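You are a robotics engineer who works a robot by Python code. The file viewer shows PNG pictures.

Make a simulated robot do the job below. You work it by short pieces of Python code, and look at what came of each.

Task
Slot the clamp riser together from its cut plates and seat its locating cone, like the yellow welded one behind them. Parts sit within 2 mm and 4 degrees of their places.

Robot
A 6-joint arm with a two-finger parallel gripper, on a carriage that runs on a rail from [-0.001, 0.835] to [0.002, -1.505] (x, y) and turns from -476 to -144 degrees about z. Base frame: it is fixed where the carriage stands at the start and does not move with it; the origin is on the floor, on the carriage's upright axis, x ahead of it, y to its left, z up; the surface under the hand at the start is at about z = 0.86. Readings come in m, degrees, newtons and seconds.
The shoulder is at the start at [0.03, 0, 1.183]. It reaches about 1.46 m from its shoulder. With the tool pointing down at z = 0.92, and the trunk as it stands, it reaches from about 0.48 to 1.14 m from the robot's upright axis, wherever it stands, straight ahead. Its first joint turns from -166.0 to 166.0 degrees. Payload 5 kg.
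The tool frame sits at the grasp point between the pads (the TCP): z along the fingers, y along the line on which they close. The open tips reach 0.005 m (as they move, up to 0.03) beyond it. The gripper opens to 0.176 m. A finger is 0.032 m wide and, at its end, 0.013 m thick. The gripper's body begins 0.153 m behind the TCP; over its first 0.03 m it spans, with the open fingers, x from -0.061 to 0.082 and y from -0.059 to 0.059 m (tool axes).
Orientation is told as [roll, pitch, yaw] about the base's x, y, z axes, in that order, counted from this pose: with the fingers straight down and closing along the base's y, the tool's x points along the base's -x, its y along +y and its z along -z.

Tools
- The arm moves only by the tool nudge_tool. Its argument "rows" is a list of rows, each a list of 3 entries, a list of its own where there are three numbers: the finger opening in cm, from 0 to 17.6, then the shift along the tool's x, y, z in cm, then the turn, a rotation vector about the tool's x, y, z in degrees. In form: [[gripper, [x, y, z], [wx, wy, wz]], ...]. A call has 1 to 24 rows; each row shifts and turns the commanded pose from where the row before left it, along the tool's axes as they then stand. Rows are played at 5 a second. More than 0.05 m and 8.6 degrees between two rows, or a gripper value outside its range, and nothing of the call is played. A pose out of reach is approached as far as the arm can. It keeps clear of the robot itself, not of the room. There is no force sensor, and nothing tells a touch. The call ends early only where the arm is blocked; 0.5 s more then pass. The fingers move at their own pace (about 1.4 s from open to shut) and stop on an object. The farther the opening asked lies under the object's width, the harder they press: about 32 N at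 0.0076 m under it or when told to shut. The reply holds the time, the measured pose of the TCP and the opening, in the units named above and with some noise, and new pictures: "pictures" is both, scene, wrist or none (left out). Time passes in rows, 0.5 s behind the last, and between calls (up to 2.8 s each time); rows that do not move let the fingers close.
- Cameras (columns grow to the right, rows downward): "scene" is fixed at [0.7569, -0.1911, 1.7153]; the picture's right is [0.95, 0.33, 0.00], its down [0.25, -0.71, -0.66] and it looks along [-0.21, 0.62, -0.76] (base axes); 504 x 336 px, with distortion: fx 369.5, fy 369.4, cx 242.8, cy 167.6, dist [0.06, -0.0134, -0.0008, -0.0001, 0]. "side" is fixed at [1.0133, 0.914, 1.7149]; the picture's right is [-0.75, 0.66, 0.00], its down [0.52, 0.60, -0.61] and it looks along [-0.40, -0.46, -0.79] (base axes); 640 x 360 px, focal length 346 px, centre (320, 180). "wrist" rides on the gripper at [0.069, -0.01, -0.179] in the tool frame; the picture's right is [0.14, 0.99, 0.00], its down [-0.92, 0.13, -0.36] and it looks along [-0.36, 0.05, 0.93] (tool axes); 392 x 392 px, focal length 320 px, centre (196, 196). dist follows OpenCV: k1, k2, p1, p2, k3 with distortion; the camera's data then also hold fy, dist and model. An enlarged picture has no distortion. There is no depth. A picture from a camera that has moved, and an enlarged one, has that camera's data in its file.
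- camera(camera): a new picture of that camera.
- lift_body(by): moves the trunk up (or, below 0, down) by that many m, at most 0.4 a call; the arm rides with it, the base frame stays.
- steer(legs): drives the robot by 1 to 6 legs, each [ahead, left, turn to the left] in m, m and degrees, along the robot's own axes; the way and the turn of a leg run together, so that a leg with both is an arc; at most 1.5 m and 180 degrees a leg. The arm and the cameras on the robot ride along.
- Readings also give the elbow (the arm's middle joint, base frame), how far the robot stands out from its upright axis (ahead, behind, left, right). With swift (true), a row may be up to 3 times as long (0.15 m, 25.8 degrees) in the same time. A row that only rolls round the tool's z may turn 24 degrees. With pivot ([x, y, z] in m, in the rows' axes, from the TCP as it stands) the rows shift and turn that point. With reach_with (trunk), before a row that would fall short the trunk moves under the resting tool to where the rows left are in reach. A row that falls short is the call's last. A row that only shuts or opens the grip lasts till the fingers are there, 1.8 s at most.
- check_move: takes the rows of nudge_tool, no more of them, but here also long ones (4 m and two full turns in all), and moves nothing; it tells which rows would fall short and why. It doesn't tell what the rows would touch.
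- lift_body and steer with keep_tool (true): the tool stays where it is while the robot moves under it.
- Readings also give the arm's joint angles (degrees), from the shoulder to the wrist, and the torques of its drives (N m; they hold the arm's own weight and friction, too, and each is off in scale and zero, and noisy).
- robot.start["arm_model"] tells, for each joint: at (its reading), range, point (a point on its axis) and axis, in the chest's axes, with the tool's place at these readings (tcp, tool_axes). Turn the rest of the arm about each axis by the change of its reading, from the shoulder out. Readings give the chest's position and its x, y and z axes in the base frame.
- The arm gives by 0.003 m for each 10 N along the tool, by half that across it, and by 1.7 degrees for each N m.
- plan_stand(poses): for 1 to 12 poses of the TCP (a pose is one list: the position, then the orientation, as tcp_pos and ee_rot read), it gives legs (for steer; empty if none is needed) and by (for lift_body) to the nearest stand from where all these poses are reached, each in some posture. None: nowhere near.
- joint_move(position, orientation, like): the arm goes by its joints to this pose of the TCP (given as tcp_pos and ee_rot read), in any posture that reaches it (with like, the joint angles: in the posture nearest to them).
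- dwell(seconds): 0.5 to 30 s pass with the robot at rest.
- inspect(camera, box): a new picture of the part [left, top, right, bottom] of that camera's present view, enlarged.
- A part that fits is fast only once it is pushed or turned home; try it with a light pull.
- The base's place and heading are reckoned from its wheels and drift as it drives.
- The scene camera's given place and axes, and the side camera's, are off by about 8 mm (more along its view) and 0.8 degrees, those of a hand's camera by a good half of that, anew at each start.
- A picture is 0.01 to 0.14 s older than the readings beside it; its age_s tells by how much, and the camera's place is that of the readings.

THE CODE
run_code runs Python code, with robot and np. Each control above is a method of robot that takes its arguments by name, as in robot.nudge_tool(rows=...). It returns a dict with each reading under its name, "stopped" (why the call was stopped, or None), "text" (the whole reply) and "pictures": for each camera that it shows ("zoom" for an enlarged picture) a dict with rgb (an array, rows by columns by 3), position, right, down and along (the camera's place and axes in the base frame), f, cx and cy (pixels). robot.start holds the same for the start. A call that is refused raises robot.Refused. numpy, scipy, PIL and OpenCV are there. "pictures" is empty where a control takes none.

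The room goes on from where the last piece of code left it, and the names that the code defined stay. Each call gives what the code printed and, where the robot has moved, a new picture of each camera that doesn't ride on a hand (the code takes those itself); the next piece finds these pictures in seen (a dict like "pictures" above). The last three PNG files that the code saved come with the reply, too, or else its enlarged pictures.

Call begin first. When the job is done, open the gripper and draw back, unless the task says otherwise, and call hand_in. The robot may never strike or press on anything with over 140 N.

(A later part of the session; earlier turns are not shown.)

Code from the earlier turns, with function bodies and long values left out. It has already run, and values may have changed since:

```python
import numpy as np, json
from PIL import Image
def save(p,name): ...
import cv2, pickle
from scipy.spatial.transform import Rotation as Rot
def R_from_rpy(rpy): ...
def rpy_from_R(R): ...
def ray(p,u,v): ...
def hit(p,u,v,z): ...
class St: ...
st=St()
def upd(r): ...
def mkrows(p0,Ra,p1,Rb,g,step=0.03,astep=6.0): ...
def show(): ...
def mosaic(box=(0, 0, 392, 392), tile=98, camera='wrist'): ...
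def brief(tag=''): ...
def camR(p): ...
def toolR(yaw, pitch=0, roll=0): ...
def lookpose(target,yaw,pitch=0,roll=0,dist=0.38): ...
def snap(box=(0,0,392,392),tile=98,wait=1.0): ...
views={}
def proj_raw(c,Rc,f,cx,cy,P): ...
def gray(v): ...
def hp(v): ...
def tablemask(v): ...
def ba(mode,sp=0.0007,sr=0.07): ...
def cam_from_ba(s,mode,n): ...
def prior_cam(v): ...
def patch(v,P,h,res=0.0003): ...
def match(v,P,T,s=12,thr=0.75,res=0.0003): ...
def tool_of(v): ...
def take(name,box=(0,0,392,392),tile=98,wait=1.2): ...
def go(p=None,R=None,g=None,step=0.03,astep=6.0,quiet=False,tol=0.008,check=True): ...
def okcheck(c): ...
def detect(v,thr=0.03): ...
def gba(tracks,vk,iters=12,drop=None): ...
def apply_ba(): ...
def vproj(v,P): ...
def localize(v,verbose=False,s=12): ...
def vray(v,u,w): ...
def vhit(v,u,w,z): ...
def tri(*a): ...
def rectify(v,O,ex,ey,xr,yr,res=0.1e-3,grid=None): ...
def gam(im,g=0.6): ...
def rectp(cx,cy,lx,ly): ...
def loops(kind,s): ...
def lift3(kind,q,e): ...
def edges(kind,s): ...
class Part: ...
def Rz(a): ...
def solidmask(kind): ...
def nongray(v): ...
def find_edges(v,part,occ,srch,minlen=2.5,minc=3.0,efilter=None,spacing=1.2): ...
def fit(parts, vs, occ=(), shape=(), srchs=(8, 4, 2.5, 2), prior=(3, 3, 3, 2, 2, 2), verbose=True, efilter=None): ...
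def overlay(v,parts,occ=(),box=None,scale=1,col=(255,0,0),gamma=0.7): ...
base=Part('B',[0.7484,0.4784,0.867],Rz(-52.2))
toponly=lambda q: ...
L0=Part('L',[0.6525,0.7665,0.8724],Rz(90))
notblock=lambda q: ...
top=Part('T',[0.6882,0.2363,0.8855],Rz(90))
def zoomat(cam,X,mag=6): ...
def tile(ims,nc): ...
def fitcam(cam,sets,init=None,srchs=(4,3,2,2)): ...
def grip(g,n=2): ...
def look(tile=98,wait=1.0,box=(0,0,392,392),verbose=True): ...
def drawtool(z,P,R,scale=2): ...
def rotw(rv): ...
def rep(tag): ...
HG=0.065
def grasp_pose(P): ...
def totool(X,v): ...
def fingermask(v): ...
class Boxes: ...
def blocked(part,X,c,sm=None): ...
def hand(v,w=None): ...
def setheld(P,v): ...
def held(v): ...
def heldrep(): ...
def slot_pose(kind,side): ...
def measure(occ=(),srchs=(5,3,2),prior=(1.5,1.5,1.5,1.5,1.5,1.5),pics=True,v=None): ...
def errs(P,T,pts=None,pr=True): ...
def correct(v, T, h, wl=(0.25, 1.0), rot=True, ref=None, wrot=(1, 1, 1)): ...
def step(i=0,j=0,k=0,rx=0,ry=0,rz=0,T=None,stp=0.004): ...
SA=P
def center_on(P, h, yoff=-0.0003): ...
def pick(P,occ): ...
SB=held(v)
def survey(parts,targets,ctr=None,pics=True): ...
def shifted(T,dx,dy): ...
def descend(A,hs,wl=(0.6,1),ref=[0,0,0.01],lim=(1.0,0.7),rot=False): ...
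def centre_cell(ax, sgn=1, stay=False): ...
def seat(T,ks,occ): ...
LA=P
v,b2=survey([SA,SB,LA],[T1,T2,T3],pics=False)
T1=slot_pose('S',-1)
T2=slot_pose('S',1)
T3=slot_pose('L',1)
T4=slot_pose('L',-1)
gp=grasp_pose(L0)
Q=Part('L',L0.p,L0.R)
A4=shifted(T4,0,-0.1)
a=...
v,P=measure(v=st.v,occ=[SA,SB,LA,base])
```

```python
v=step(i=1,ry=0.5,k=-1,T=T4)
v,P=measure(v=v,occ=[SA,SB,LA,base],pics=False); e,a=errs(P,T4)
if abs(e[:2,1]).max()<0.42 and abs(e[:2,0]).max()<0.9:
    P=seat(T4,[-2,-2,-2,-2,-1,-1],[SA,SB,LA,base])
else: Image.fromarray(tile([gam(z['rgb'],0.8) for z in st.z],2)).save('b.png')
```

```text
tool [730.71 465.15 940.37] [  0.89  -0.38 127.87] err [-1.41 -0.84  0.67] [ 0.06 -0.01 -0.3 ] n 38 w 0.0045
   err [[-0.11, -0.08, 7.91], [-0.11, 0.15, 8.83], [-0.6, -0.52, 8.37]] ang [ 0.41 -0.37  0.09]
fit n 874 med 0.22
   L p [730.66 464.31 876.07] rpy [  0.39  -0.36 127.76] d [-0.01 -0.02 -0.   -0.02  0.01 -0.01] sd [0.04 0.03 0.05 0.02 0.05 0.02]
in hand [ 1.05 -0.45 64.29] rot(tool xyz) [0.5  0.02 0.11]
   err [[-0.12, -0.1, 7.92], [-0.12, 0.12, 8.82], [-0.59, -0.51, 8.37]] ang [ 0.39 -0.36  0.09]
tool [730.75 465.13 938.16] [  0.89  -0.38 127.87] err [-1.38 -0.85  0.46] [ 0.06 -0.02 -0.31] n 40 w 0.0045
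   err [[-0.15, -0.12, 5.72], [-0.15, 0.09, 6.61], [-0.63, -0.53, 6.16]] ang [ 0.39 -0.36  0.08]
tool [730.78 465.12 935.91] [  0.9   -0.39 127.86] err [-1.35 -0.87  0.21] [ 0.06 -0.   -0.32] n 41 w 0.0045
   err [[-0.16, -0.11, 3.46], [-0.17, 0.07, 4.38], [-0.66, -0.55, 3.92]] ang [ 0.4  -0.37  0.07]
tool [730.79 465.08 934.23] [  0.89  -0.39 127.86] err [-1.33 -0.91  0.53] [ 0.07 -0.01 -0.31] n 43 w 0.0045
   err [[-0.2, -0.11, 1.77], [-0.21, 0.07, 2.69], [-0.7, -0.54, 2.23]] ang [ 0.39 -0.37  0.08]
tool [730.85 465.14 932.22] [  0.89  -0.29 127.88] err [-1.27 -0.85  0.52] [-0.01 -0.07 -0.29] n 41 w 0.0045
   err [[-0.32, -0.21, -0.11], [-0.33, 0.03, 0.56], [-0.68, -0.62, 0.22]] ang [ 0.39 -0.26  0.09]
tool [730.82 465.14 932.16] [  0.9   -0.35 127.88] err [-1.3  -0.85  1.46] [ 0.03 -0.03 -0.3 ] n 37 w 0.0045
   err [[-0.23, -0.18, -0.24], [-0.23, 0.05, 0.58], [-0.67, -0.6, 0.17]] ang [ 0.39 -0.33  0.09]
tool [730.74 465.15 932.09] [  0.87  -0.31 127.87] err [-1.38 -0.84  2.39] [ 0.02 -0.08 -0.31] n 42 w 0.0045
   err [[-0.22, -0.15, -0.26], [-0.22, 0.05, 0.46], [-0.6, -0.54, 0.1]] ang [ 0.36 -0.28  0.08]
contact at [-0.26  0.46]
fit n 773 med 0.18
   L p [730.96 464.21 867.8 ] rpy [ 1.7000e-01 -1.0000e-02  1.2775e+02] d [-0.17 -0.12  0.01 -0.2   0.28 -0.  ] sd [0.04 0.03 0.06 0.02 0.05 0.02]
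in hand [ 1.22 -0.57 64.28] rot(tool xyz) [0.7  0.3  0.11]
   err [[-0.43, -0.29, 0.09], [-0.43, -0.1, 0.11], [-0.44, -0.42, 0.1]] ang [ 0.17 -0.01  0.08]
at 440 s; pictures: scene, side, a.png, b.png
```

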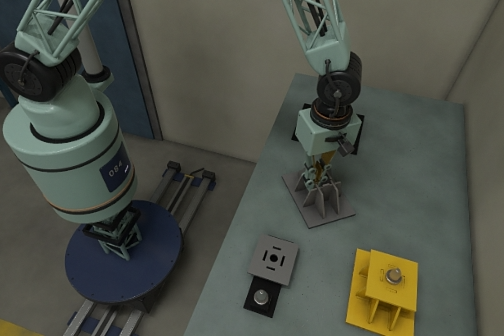

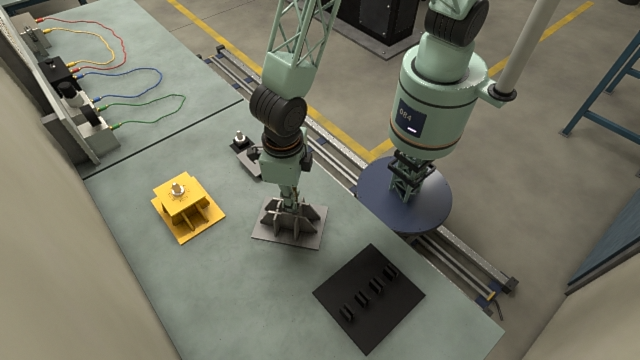

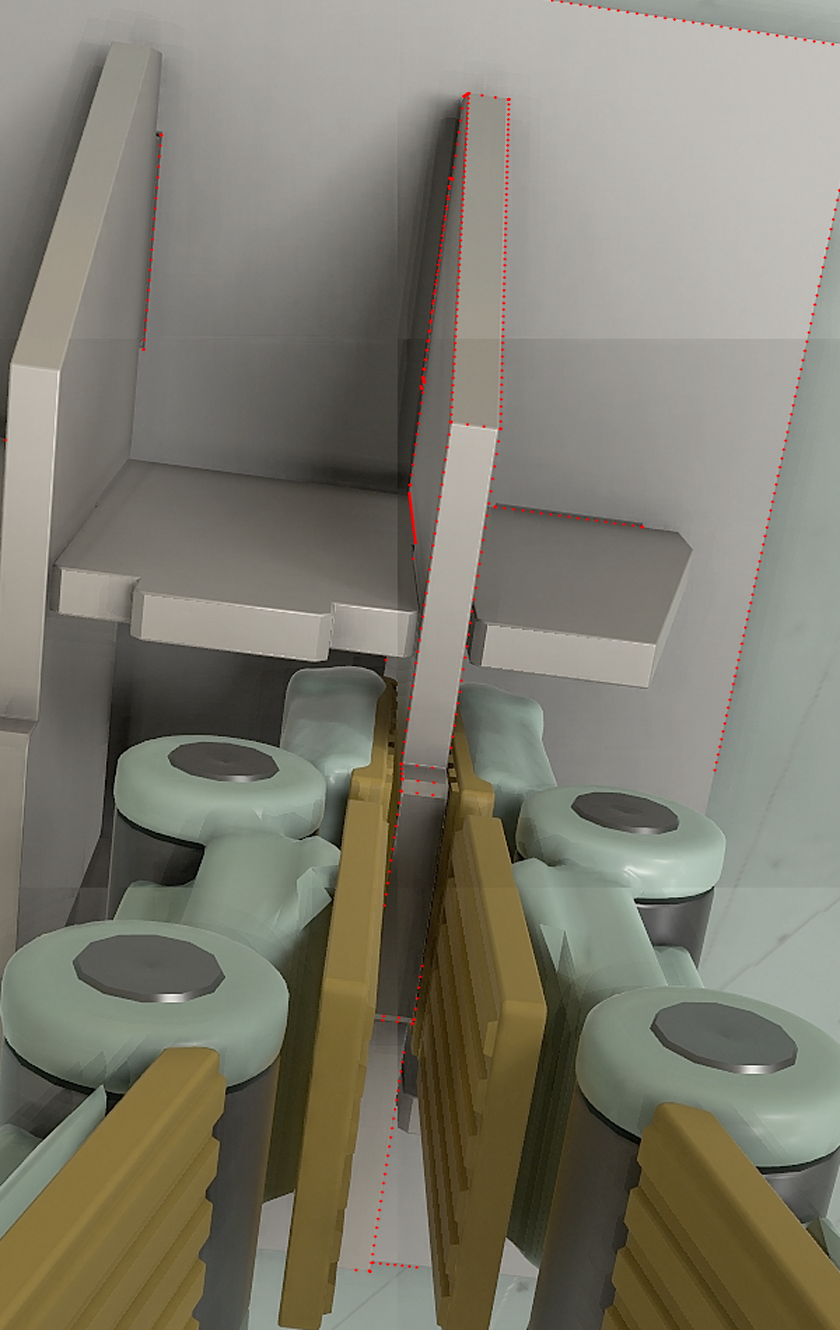

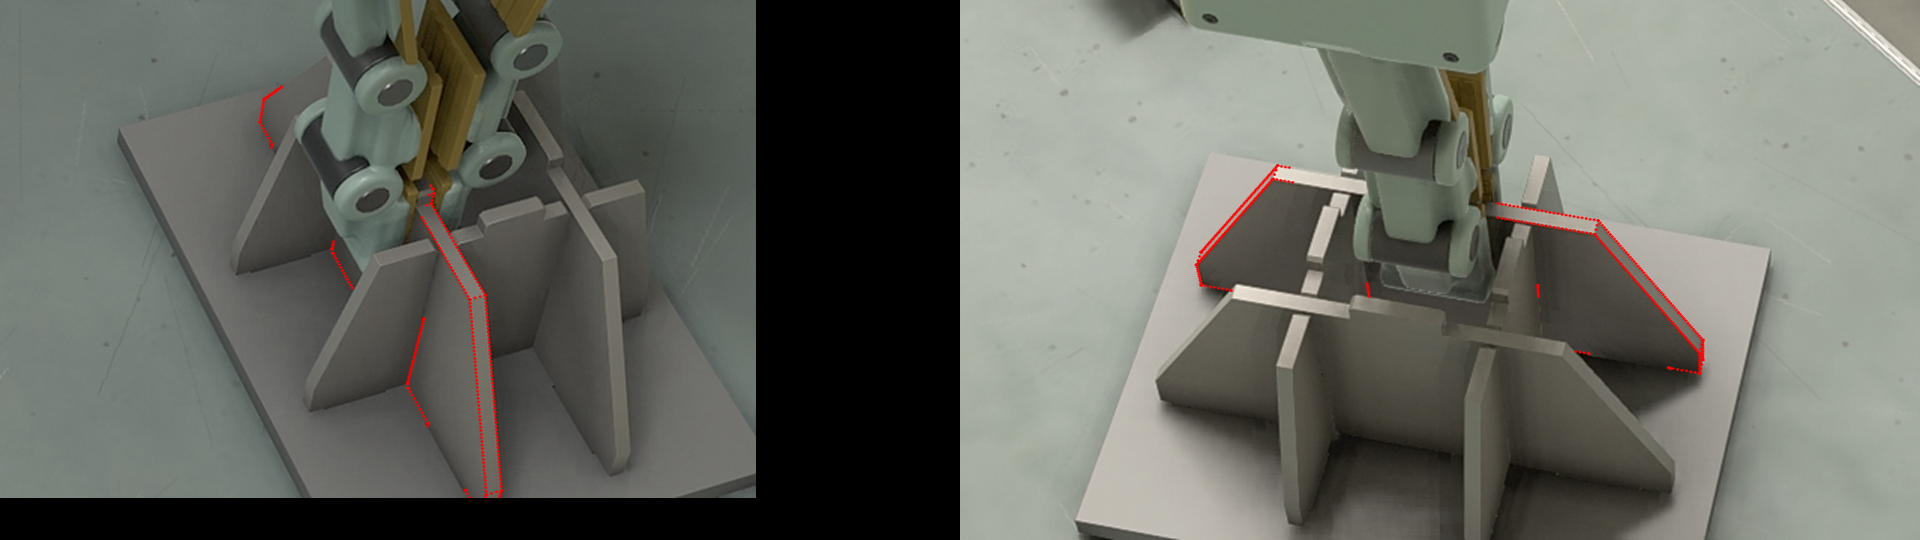

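```python
LB=P
go(st.cp+[0,0,0.001],quiet=True)
grip(0.9); grip(1.4)
go(st.cp+[0,0,0.05],step=0.008); go(st.cp+[0,0,0.05],step=0.02)
grip(17.6)
fv=[]
for yaw,off in [(127.68,[0,0,0]),(82,[0.01,-0.01,0]),(37.68,[0,0,0])]:
    go(base.p+[0,0,0.165]+np.array(off),toolR(yaw)); fv.append(look())
ctr=base.w([0,0,0.04]); za=zoomat('scene',ctr,5); zb=zoomat('side',ctr,5); hd=hand(st.v)
frame=[SA,SB,LA,LB]
fit(frame,fv,occ=[base],srchs=(4,3,2))
b2=Part('B',base.p,base.R); fit([b2],fv,occ=frame,srchs=(3,2),efilter=toponly,prior=(2,2,0.3,0.01,0.01,1))
base.p[:2]=b2.p[:2]; base.R=Rz(Rot.from_matrix(b2.R).as_euler('xyz',degrees=True)[2])
T1=slot_pose('S',-1); T2=slot_pose('S',1); T3=slot_pose('L',1); T4=slot_pose('L',-1)
def tabrep():
    for p_,t_ in zip(frame,[T1,T2,T3,T4]):
        a=0.010 if p_.kind=='S' else 0.014; q=np.array([[-a,0,0.076],[a,0,0.076]])
        print(p_.kind,'top tab ends off, base axes',((p_.w(q)-t_.w(q))@base.R*1e3).round(2).tolist())
tabrep()
for p_,t_ in zip(frame,[T1,T2,T3,T4]): errs(p_,t_)
Image.fromarray(overlay(fv[1],frame,occ=[base],box=(250,200,1350,1250),scale=1.2)).save('a.png')
```

```text
grip 0.9 -> 0.0082
grip 1.4 -> 0.0138
t 445.0 tcp [0.7288, 0.4649, 0.9816] rot [0.8, -0.3, 127.8] w 0.0138 err mm [-3.3 -1.1  0.9] aerr [ 0.05 -0.14 -0.38] q [-5.8, 35.8, 0.0, 111.6, -0.3, 33.5, -122.1] tq [0.1, -59.13, 5.9, -8.7, 0.2, 0.5, 0.55]
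t 445.9 tcp [0.7292, 0.466, 1.0317] rot [0.7, -0.2, 127.7] w 0.0138 err mm [-2.9  0.   1. ] aerr [ 0.03 -0.28 -0.48] q [-5.8, 32.4, 0.0, 110.1, -0.3, 38.3, -122.1] tq [-0.98, -57.4, 5.81, -11.09, 0.16, 0.22, 0.61]
grip 17.6 -> 0.1762
t 449.2 tcp [0.7464, 0.4772, 1.0323] rot [0.2, 0.1, 127.4] w 0.1762 err mm [-1.5 -0.7 -0.4] aerr [-0.2   0.1  -0.28] q [-6.5, 33.1, 0.0, 108.2, -0.1, 38.8, -121.0] tq [1.12, -61.15, 5.5, -9.43, -0.13, 0.42, 0.84]
tool [ 746.61  476.57 1032.95] [-9.0000e-02  0.0000e+00  1.2735e+02] err [-1.33 -1.29  0.25] [ 0.05 -0.08 -0.33] n 123 w 0.1762
t 452.2 tcp [0.7554, 0.4662, 1.0334] rot [0.0, -0.3, 81.4] w 0.1762 err mm [-2.5 -1.7  0.7] aerr [ 0.3  -0.04 -0.6 ] q [-5.5, 33.5, 0.0, 107.2, 0.2, 39.3, -76.4] tq [-0.35, -61.65, 4.31, -12.62, -0.03, 0.27, 0.75]
tool [ 755.59  466.47 1033.2 ] [ 0.   -0.14 81.65] err [-2.36 -1.4   0.5 ] [ 0.14 -0.02 -0.35] n 217 w 0.1762
t 455.2 tcp [0.745, 0.4787, 1.0337] rot [0.0, -0.2, 37.2] w 0.1762 err mm [-2.9  0.8  1. ] aerr [ 0.12 -0.16 -0.48] q [-6.4, 32.9, 0.0, 108.5, 0.2, 38.4, -31.3] tq [-0.48, -60.51, 5.34, -12.75, -0.2, 0.14, 0.62]
tool [ 745.4   476.65 1033.4 ] [ 0.18 -0.29 37.37] err [-2.54 -1.22  0.7 ] [ 0.32 -0.12 -0.31] n 198 w 0.1762
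fit n 4561 med 0.25
   S p [730.93 500.06 867.55] rpy [ 3.000e-02 -6.000e-02  3.792e+01] d [-0.04 -0.19 -0.3  -0.04  0.1   0.41] sd [0.03 0.04 0.06 0.04 0.03 0.02]
   S p [765.45 455.49 867.42] rpy [-4.000e-02  2.000e-02  3.787e+01] d [-0.1  -0.07 -0.28 -0.07  0.14  0.13] sd [0.03 0.03 0.07 0.03 0.04 0.02]
   L p [765.44 491.24 867.6 ] rpy [-9.0000e-02 -1.0000e-02  1.2779e+02] d [ 0.03 -0.11 -0.18 -0.07 -0.04  0.06] sd [0.02 0.02 0.04 0.02 0.03 0.01]
   L p [730.88 464.13 867.69] rpy [-2.0000e-02  7.0000e-02  1.2782e+02] d [-0.01  0.11 -0.11 -0.19  0.08  0.07] sd [0.03 0.02 0.05 0.02 0.04 0.01]
fit n 1943 med 0.28
   B p [748.   477.82 867.17] rpy [ 1.000e-02 -1.000e-02 -5.228e+01] d [ 0.07  0.02 -0.53  0.01 -0.01  0.04] sd [0.01 0.01 0.03 0.01 0.01 0.01]
S top tab ends off, base axes [[0.04, 0.02, -0.16], [-0.03, 0.02, -0.14]]
S top tab ends off, base axes [[0.31, 0.18, -0.27], [0.26, 0.18, -0.28]]
L top tab ends off, base axes [[0.06, -0.1, -0.1], [0.06, -0.14, -0.1]]
L top tab ends off, base axes [[0.25, 0.07, 0.01], [0.25, 0.03, -0.03]]
   err [[0.11, -0.14, -0.2], [0.11, 0.22, -0.1], [0.03, 0.0, -0.15]] ang [ 0.03 -0.06  0.2 ]
   err [[0.14, -0.48, -0.26], [0.14, -0.21, -0.3], [0.17, -0.29, -0.28]] ang [-0.04  0.02  0.15]
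   err [[-0.05, -0.11, -0.11], [-0.05, 0.07, -0.09], [-0.06, 0.11, -0.1]] ang [-0.09 -0.01  0.07]
   err [[-0.36, -0.21, 0.08], [-0.36, 0.04, -0.1], [-0.26, -0.05, -0.01]] ang [-0.02  0.07  0.1 ]
at 456 s; pictures: scene, side, a.png
```

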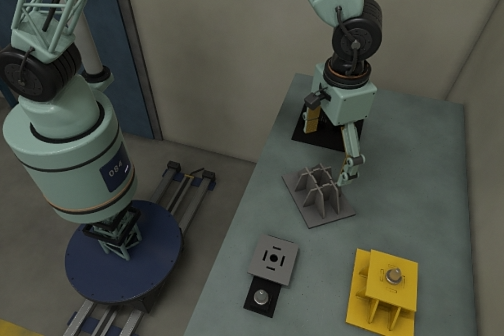

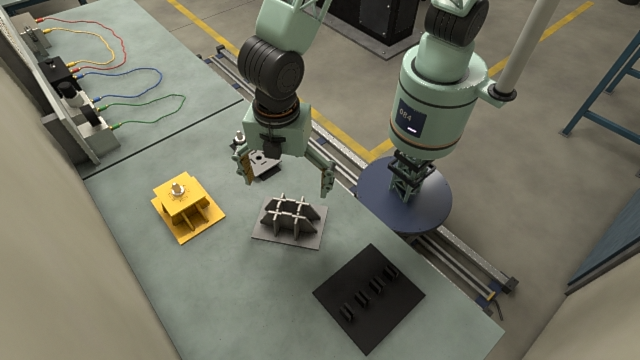

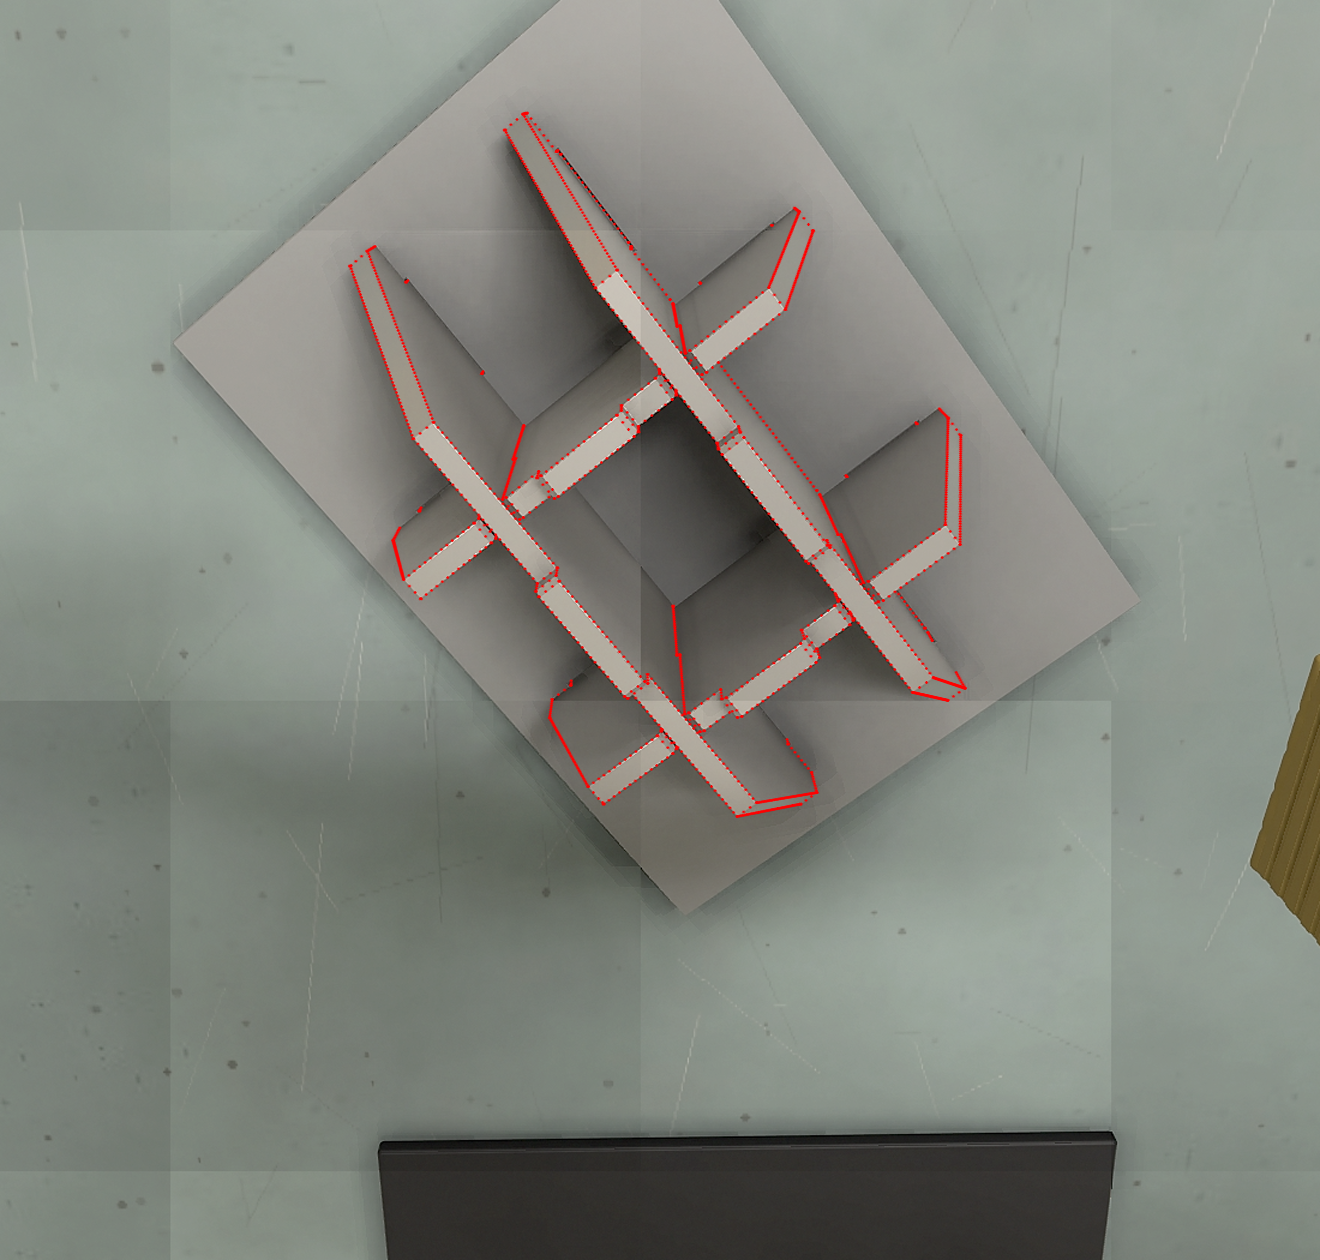

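```python
go(top.p+[0,0.02,0.16],toolR(90.1)); go(top.p+[0,0,0.085],step=0.015); grip(10.0)
v=look(); views['g1']=v
za=zoomat('scene',v['P'],3); zb=zoomat('side',v['P'],4); views['g1a']=za; views['g1b']=zb
def drawtips(z,v,scale):
    im=np.ascontiguousarray(cv2.resize(gam(np.asarray(z['rgb']),0.8),None,fx=scale,fy=scale,interpolation=cv2.INTER_CUBIC))
    for s_ in(-1,1):
        for zz in (0,0.01,0.02,0.03):
            for xx in(-0.0155,0.0155):
                u=(vproj(z,v['P']+v['R']@[xx,s_*v['w']/2-0.0003,zz])[0]+0.5)*scale-0.5; cv2.circle(im,(int(u[0]),int(u[1])),2,(255,0,0) if zz else (0,0,255),-1)
    return im
Image.fromarray(tile([drawtips(za,v,2),drawtips(zb,v,2)],1)).save('b.png')
Image.fromarray(drawtips(v,v,1)[200:1200,200:1400]).save('a.png')
t2=Part('T',top.p,top.R); fit([t2],[v],occ=[hand(v)],srchs=(3,2),efilter=toponly,prior=(1,1,0.1,0.05,0.05,1))
```

```text
t 458.4 tcp [0.6841, 0.2555, 1.0452] rot [-0.2, -0.4, 90.1] w 0.1762 err mm [-4.2 -0.5 -0.4] aerr [ 0.4 -0.2 -0. ] q [12.3, 29.1, 0.0, 114.4, 0.7, 36.5, -103.3] tq [0.46, -56.12, 5.62, -10.35, 0.53, 0.42, 0.41]
t 460.0 tcp [0.6854, 0.2363, 0.9708] rot [0.1, 0.0, 90.0] w 0.1762 err mm [-2.9  0.3  0.2] aerr [-0.   0.1 -0.1] q [13.7, 34.8, 0.0, 116.0, -0.1, 29.3, -103.8] tq [-1.06, -60.23, 3.52, -9.63, 0.08, 0.35, 0.74]
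grip 10.0 -> 0.1002
tool [685.29 235.7  970.7 ] [2.200e-01 7.000e-02 8.995e+01] err [-3.   -0.26  0.1 ] [-0.07  0.22 -0.15] n 41 w 0.1002
fit n 533 med 0.23
   T p [688.26 236.08 885.39] rpy [ 4.000e-02 -6.000e-02  9.007e+01] d [ 0.12  0.03 -0.21 -0.01 -0.01 -0.04] sd [0.02 0.02 0.06 0.05 0.04 0.02]
at 463 s; pictures: scene, side, b.png, a.png
```

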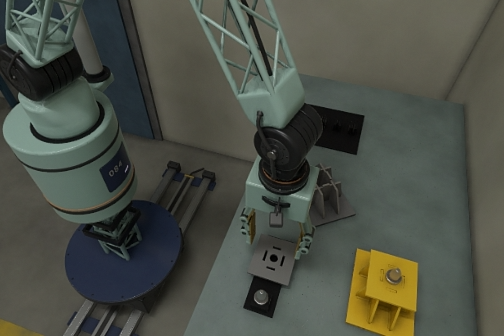

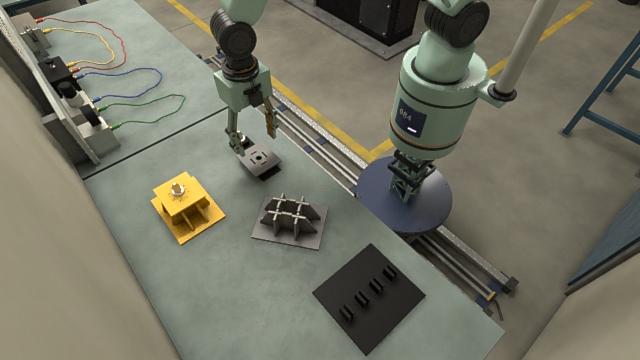

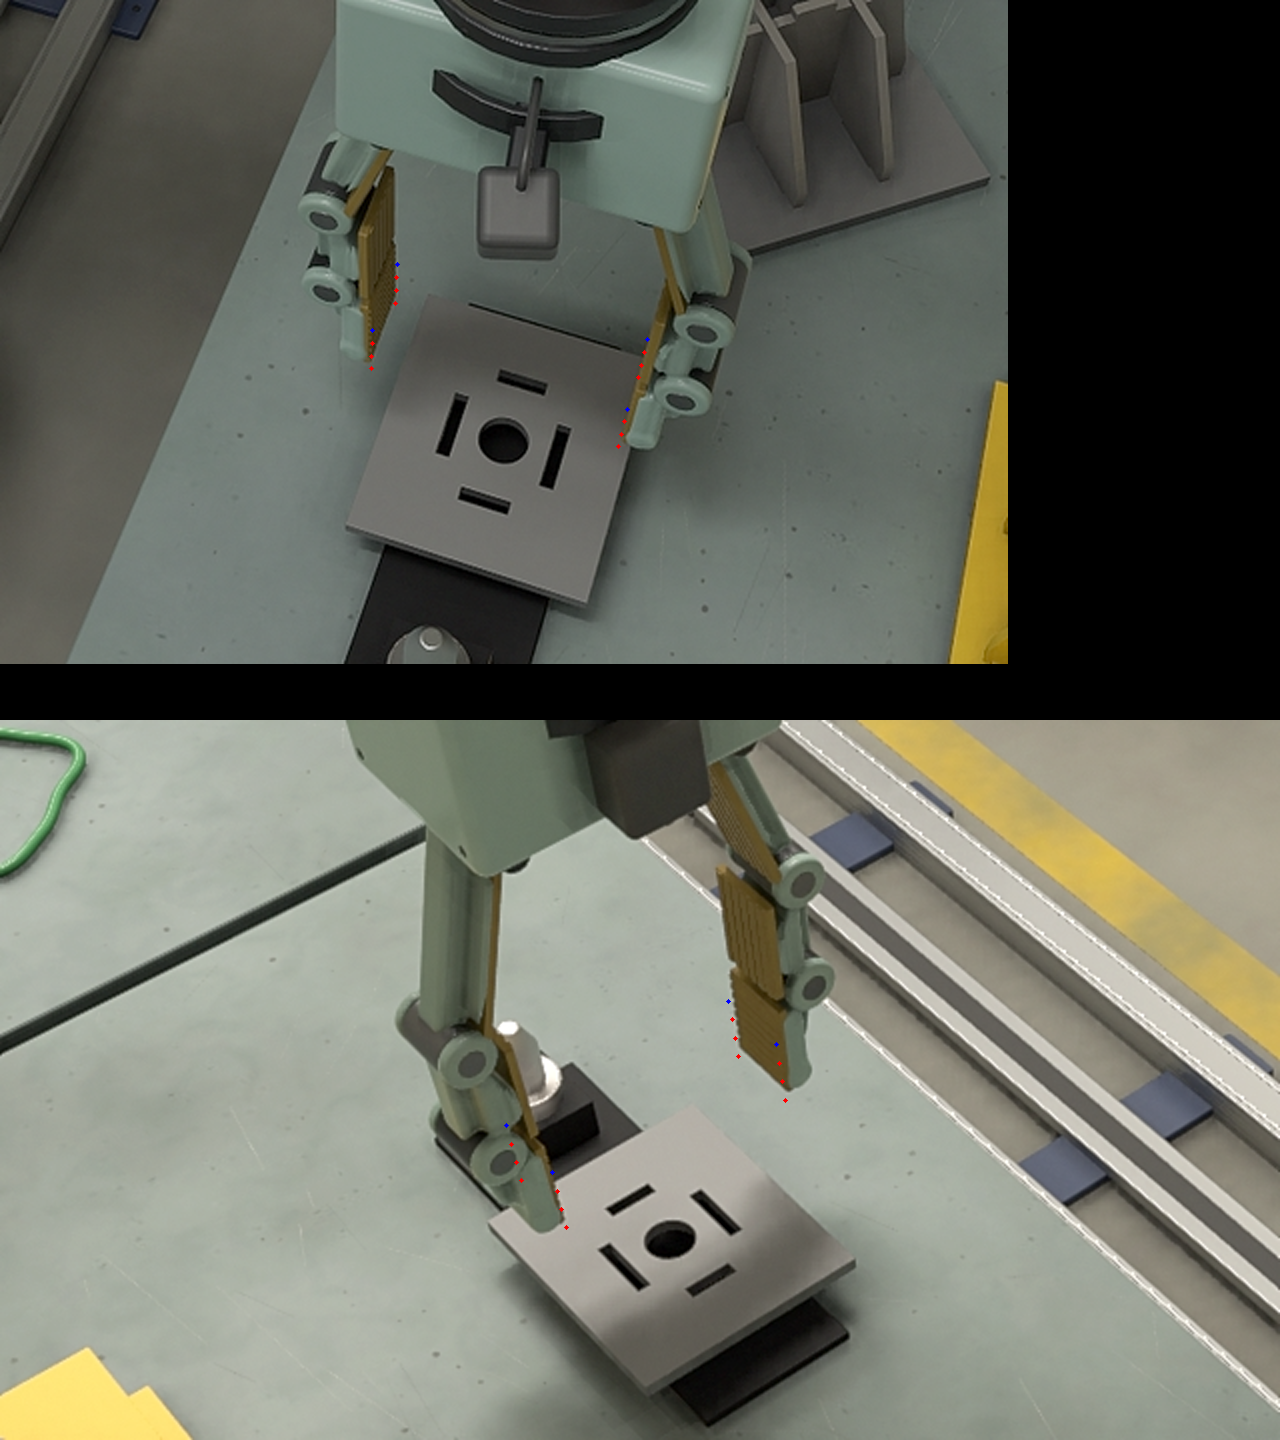

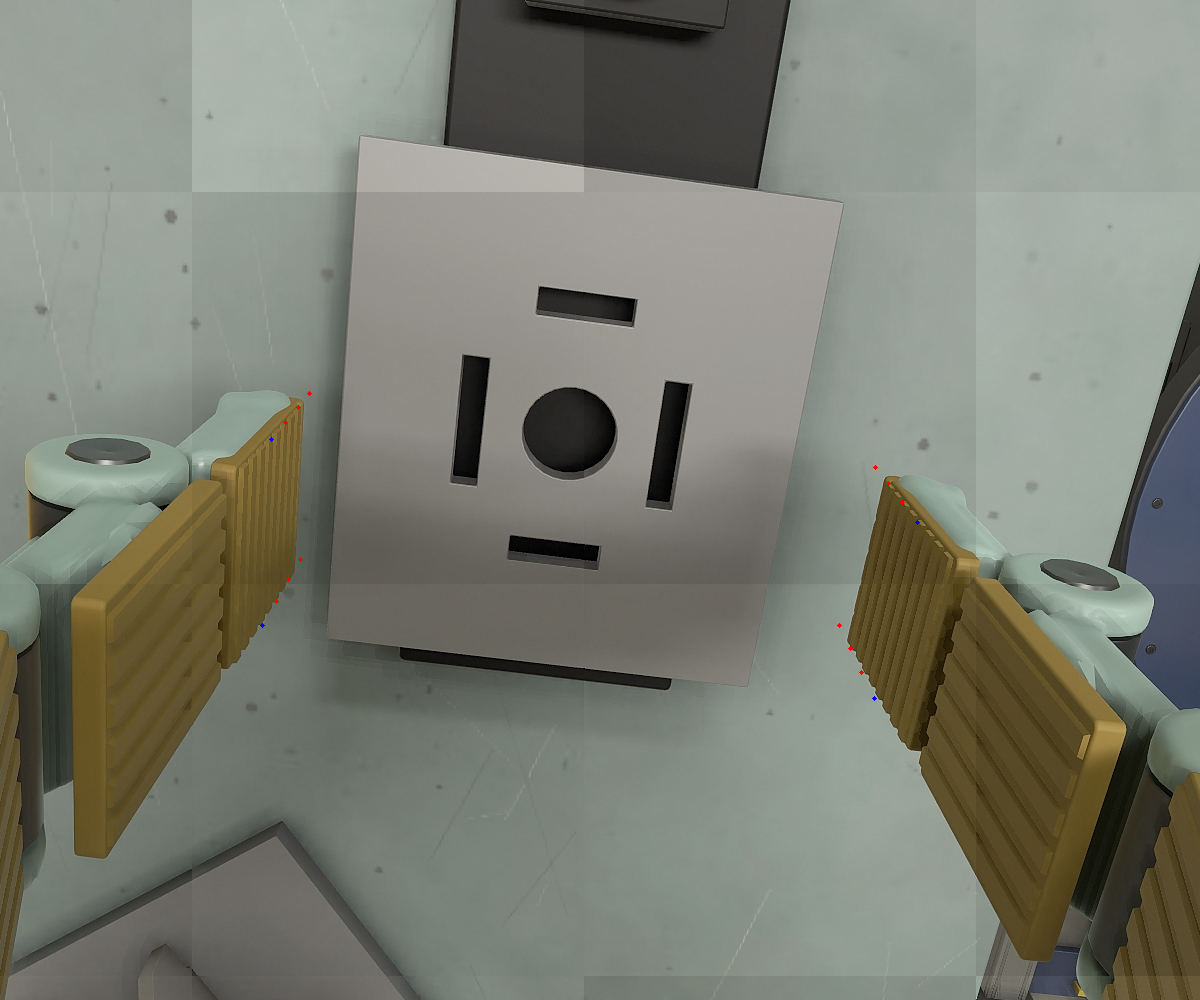

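```python
st.cp=st.cp+np.array([-0.0028,-0.0003,0.0003])
grip(11.4)
go(top.p+[0,0,0.045],step=0.01); v=center_on(top,0.045)
go(st.cp+[0,0,-0.0365],step=0.006); v=center_on(top,0.0085)
grip(10.4); grip(9.9); print(st.w); grip(8.8); show()
v=look(); setheld(top,v)
def measureT(occ=(),pics=True,v=None,srchs=(4,3,2)):
    v=v or look(); P=held(v); za=zoomat('scene',P.p,6); zb=zoomat('side',P.p,6); oc=list(occ)+[hand(v)]
    fit([P],[v,za,zb],occ=oc,srchs=srchs,prior=(1.5,1.5,1.5,1.5,1.5,1.5),efilter=toponly); setheld(P,v); heldrep(); st.z=(za,zb)
    if pics:
        Image.fromarray(overlay(v,[P],occ=oc,box=(350,250,1250,1150),scale=1.3)).save('a.png')
        Image.fromarray(tile([overlay(za,[P],occ=oc,scale=1.5),overlay(zb,[P],occ=oc,scale=1.5)],2)).save('b.png')
    return v,P
v,P=measureT(v=v)
```

```text
grip 11.4 -> 0.1144
t 465.9 tcp [0.6869, 0.237, 0.9295] rot [0.2, 0.0, 90.0] w 0.1144 err mm [-1.4  1.  -1.1] aerr [-0.   0.2 -0.1] q [13.6, 38.1, 0.0, 116.5, -0.1, 25.7, -103.7] tq [-1.3, -61.44, 5.11, -8.27, 0.13, 0.26, 0.53]
tool [687.56 235.98 930.58] [1.400e-01 7.000e-02 8.994e+01] err [-0.72  0.02 -0.02] [-0.07  0.14 -0.16] n 26 w 0.1144
   off [ 0.05  0.46 -0.02] step [ 0. -1.  0.]
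tool [688.81 235.37 930.56] [1.400e-01 6.000e-02 8.994e+01] err [ 0.22  0.36 -0.04] [-0.06  0.14 -0.16] n 27 w 0.1144
   off [-0.56 -0.79 -0.04] step [-1.  0.  0.]
tool [687.4  234.94 930.49] [1.500e-01 7.000e-02 8.994e+01] err [-0.24  0.24 -0.11] [-0.07  0.15 -0.16] n 29 w 0.1144
   off [-0.99  0.62 -0.11] step [1. 1. 0.]
t 471.9 tcp [0.6878, 0.236, 0.8932] rot [0.1, 0.0, 90.0] w 0.1144 err mm [ 0.2  1.3 -0.9] aerr [-0.   0.1 -0.1] q [13.7, 41.0, 0.0, 116.8, -0.2, 22.3, -103.7] tq [-0.28, -63.62, 4.12, -6.72, 0.24, 0.25, 0.53]
tool [687.99 234.76 893.75] [ 0.13  0.1  89.94] err [ 0.35  0.06 -0.35] [-0.1   0.13 -0.16] n 16 w 0.1144
   off [-1.2   0.   -0.35] step [0. 1. 0.]
tool [687.74 235.78 893.84] [ 0.14  0.16 89.95] err [ 0.41  0.13 -0.26] [-0.16  0.14 -0.15] n 17 w 0.1144
   off [-0.18  0.25 -0.26] step [0. 0. 0.]
grip 10.4 -> 0.1043
grip 9.9 -> 0.0993
0.0993
grip 8.8 -> 0.0994
t 478.5 tcp [0.6859, 0.237, 0.8952] rot [0.0, 0.1, 90.0] w 0.0994 err mm [-1.4  1.3  1.1] aerr [-0.1 -0.  -0.1] q [13.6, 40.9, 0.0, 117.1, -0.2, 22.0, -103.7] tq [0.87, -61.62, 4.79, -8.06, -0.14, 0.18, 0.97]
tool [687.02 235.57 893.86] [ 0.11  0.21 89.91] err [-0.32 -0.08 -0.25] [-0.21  0.11 -0.19] n 14 w 0.0994
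fit n 1048 med 0.33
   T p [687.11 235.94 885.63] rpy [-2.400e-01  2.000e-02  8.994e+01] d [-0.02  1.18  0.02 -0.29  0.07 -0.17] sd [0.01 0.01 0.03 0.06 0.03 0.02]
in hand [-0.4  -0.11  8.23] rot(tool xyz) [ 0.34 -0.18 -0.03]
at 480 s; pictures: scene, side, a.png, b.png
```

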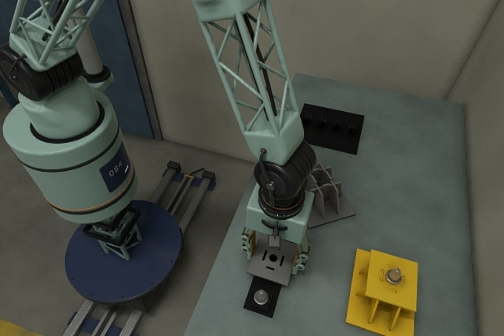

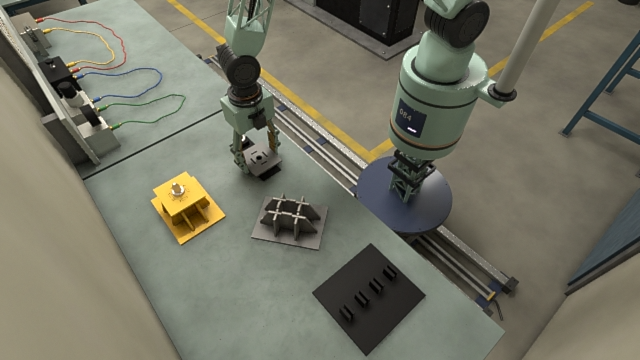

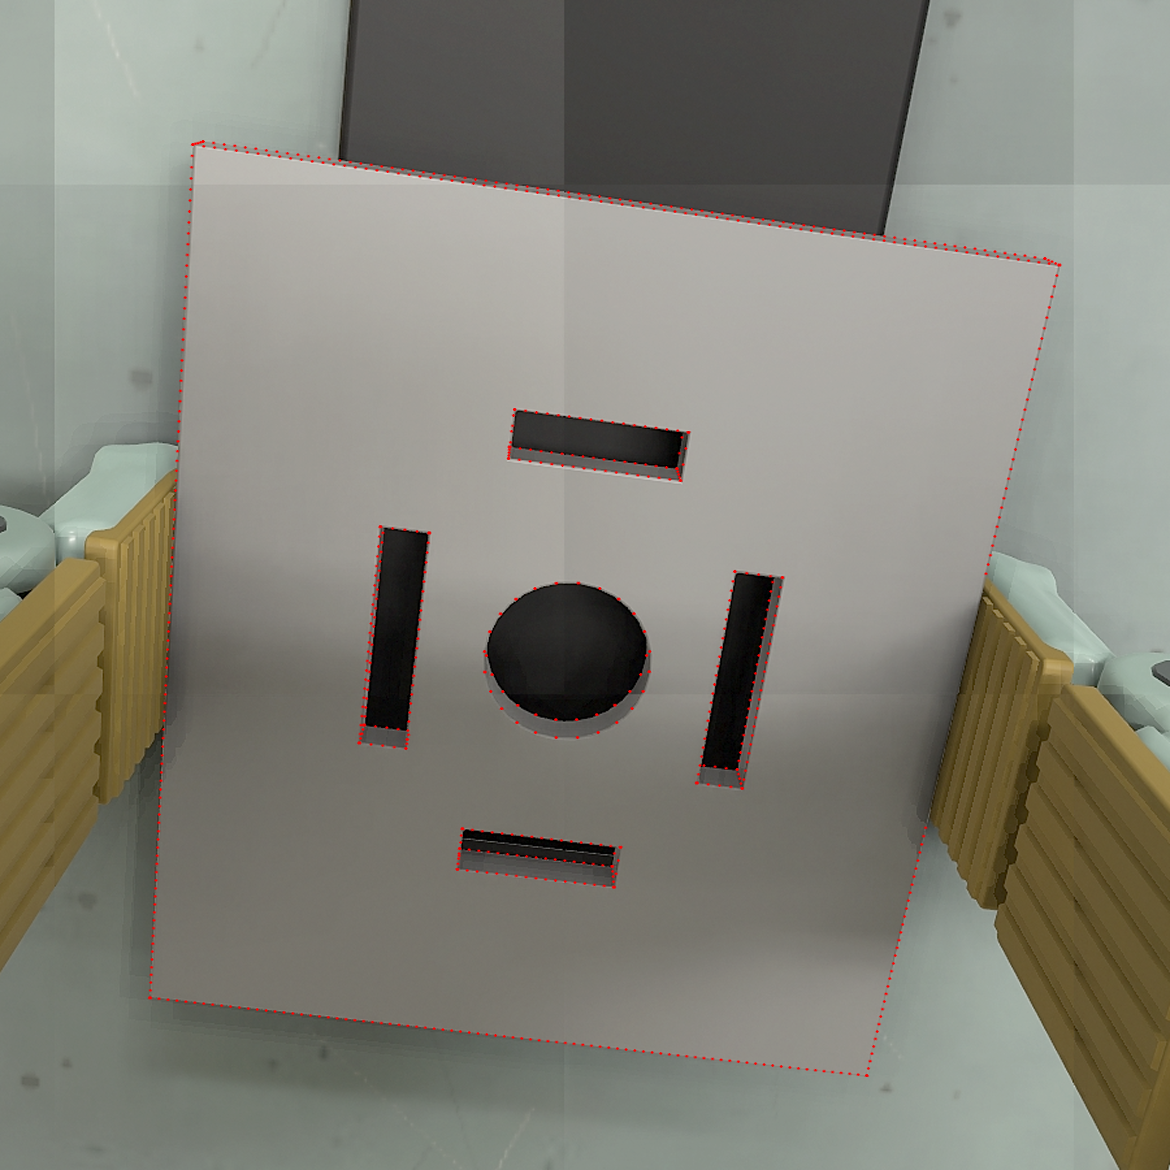

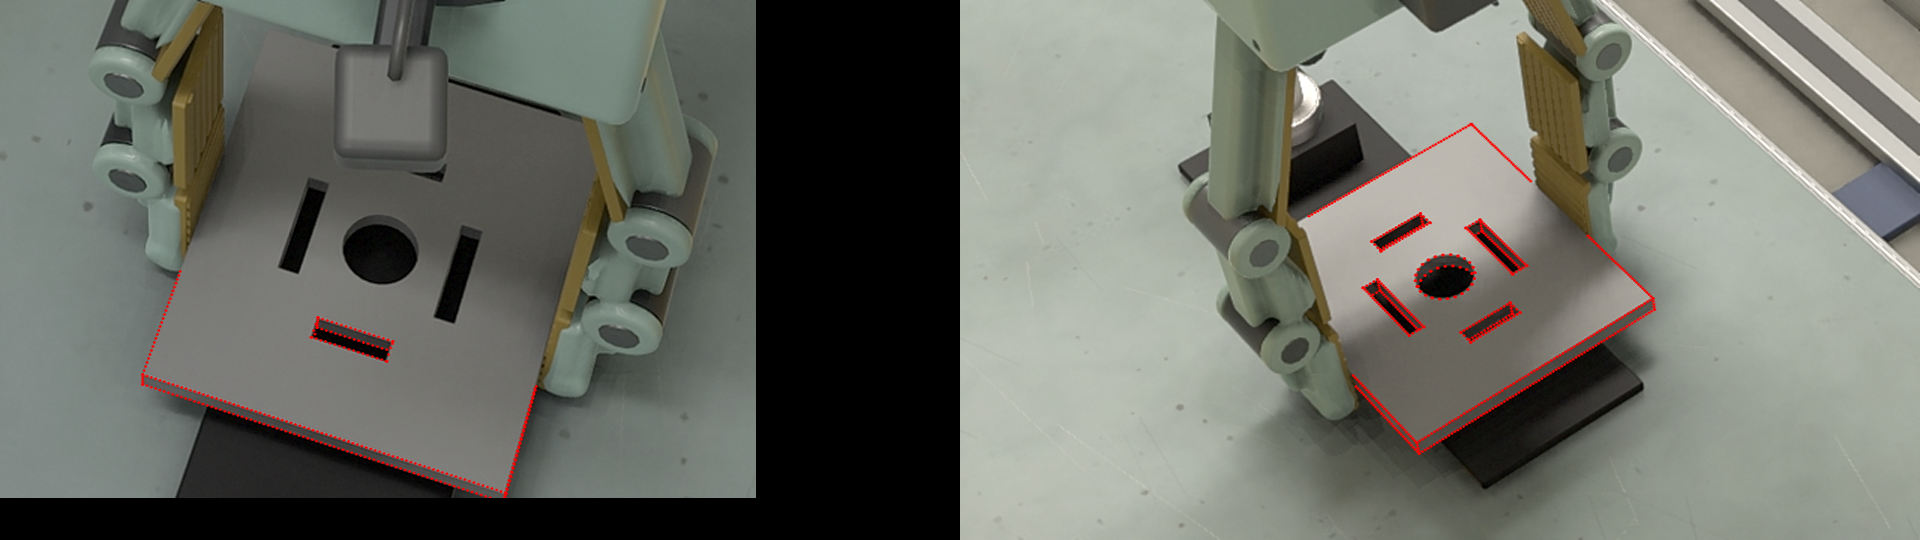

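```python
go(st.cp+[0,0,0.012],step=0.003); h0=st.hp.copy(); v,P=measureT(pics=False)
assert np.linalg.norm(st.hp-h0)<0.0015
go(st.cp+[0,0,0.10],step=0.015)
T5=Part('T',base.w([0.00015,-0.00003,0.076]),base.R@Rz(180.1)); print(T5)
go(T5.p+[0,0,0.06],toolR(127.9),step=0.02,astep=4)
go(T5.p+[0,0,0.035],step=0.008)
v,P=measureT(); errs(P,T5)
```

```text
t 480.8 tcp [0.6879, 0.2352, 0.9053] rot [0.1, 0.0, 90.0] w 0.0994 err mm [ 0.6 -0.5 -0.8] aerr [-0.   0.1 -0.1] q [13.6, 40.0, 0.0, 116.9, -0.1, 23.2, -103.8] tq [-0.68, -65.97, 4.75, -8.54, 0.14, 0.51, 0.74]
tool [687.39 235.54 906.  ] [1.600e-01 8.000e-02 8.997e+01] err [ 0.06 -0.11 -0.11] [-0.08  0.16 -0.13] n 12 w 0.0994
fit n 1041 med 0.23
   T p [687.41 235.94 897.87] rpy [-2.10e-01  1.00e-02  8.99e+01] d [ 0.    0.07  0.1  -0.03  0.11 -0.1 ] sd [0.01 0.01 0.03 0.06 0.03 0.02]
in hand [-0.4  -0.04  8.12] rot(tool xyz) [ 0.37 -0.08  0.08]
t 483.6 tcp [0.6873, 0.2367, 1.0047] rot [0.1, 0.0, 90.0] w 0.0994 err mm [-0.   1.  -1.4] aerr [-0.   0.1 -0.1] q [13.6, 32.4, 0.0, 114.9, -0.1, 32.9, -103.8] tq [-0.39, -62.73, 4.67, -10.42, 0.33, 0.4, 0.67]
T p [748.07 477.68 943.7 ] rpy [  0.     0.   127.82]
t 486.8 tcp [0.7488, 0.4779, 1.0034] rot [-0.1, 0.1, 127.6] w 0.0994 err mm [ 0.7  0.2 -0.3] aerr [-0.02 -0.14 -0.3 ] q [-6.5, 35.1, 0.0, 108.9, 0.0, 35.8, -121.4] tq [-0.65, -64.57, 4.37, -13.06, 0.15, 0.43, 0.55]
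t 488.1 tcp [0.75, 0.4773, 0.9791] rot [-0.1, 0.1, 127.5] w 0.0994 err mm [ 1.9 -0.4  0.4] aerr [-0.02 -0.14 -0.4 ] q [-6.5, 36.8, 0.0, 109.5, -0.1, 33.6, -121.3] tq [-0.44, -67.89, 5.21, -10.95, -0.08, 0.42, 0.64]
tool [750.15 477.22 978.27] [1.000e-02 1.000e-01 1.276e+02] err [ 2.08 -0.46 -0.43] [-0.08 -0.06 -0.3 ] n 63 w 0.0994
fit n 1068 med 0.25
   T p [749.98 477.52 970.31] rpy [-1.6000e-01  6.0000e-02  1.2755e+02] d [-0.05 -0.02  0.16  0.2   0.03  0.03] sd [0.02 0.01 0.03 0.05 0.03 0.02]
in hand [-0.35 -0.05  7.96] rot(tool xyz) [ 0.17 -0.04  0.04]
   err [[-1.31, -1.3, 26.64], [-1.31, -1.56, 26.58], [-1.41, -1.43, 26.67], [-1.2, -1.43, 26.55]] ang [-0.16  0.06 -0.27]
at 489 s; pictures: scene, side, a.png, b.png
```

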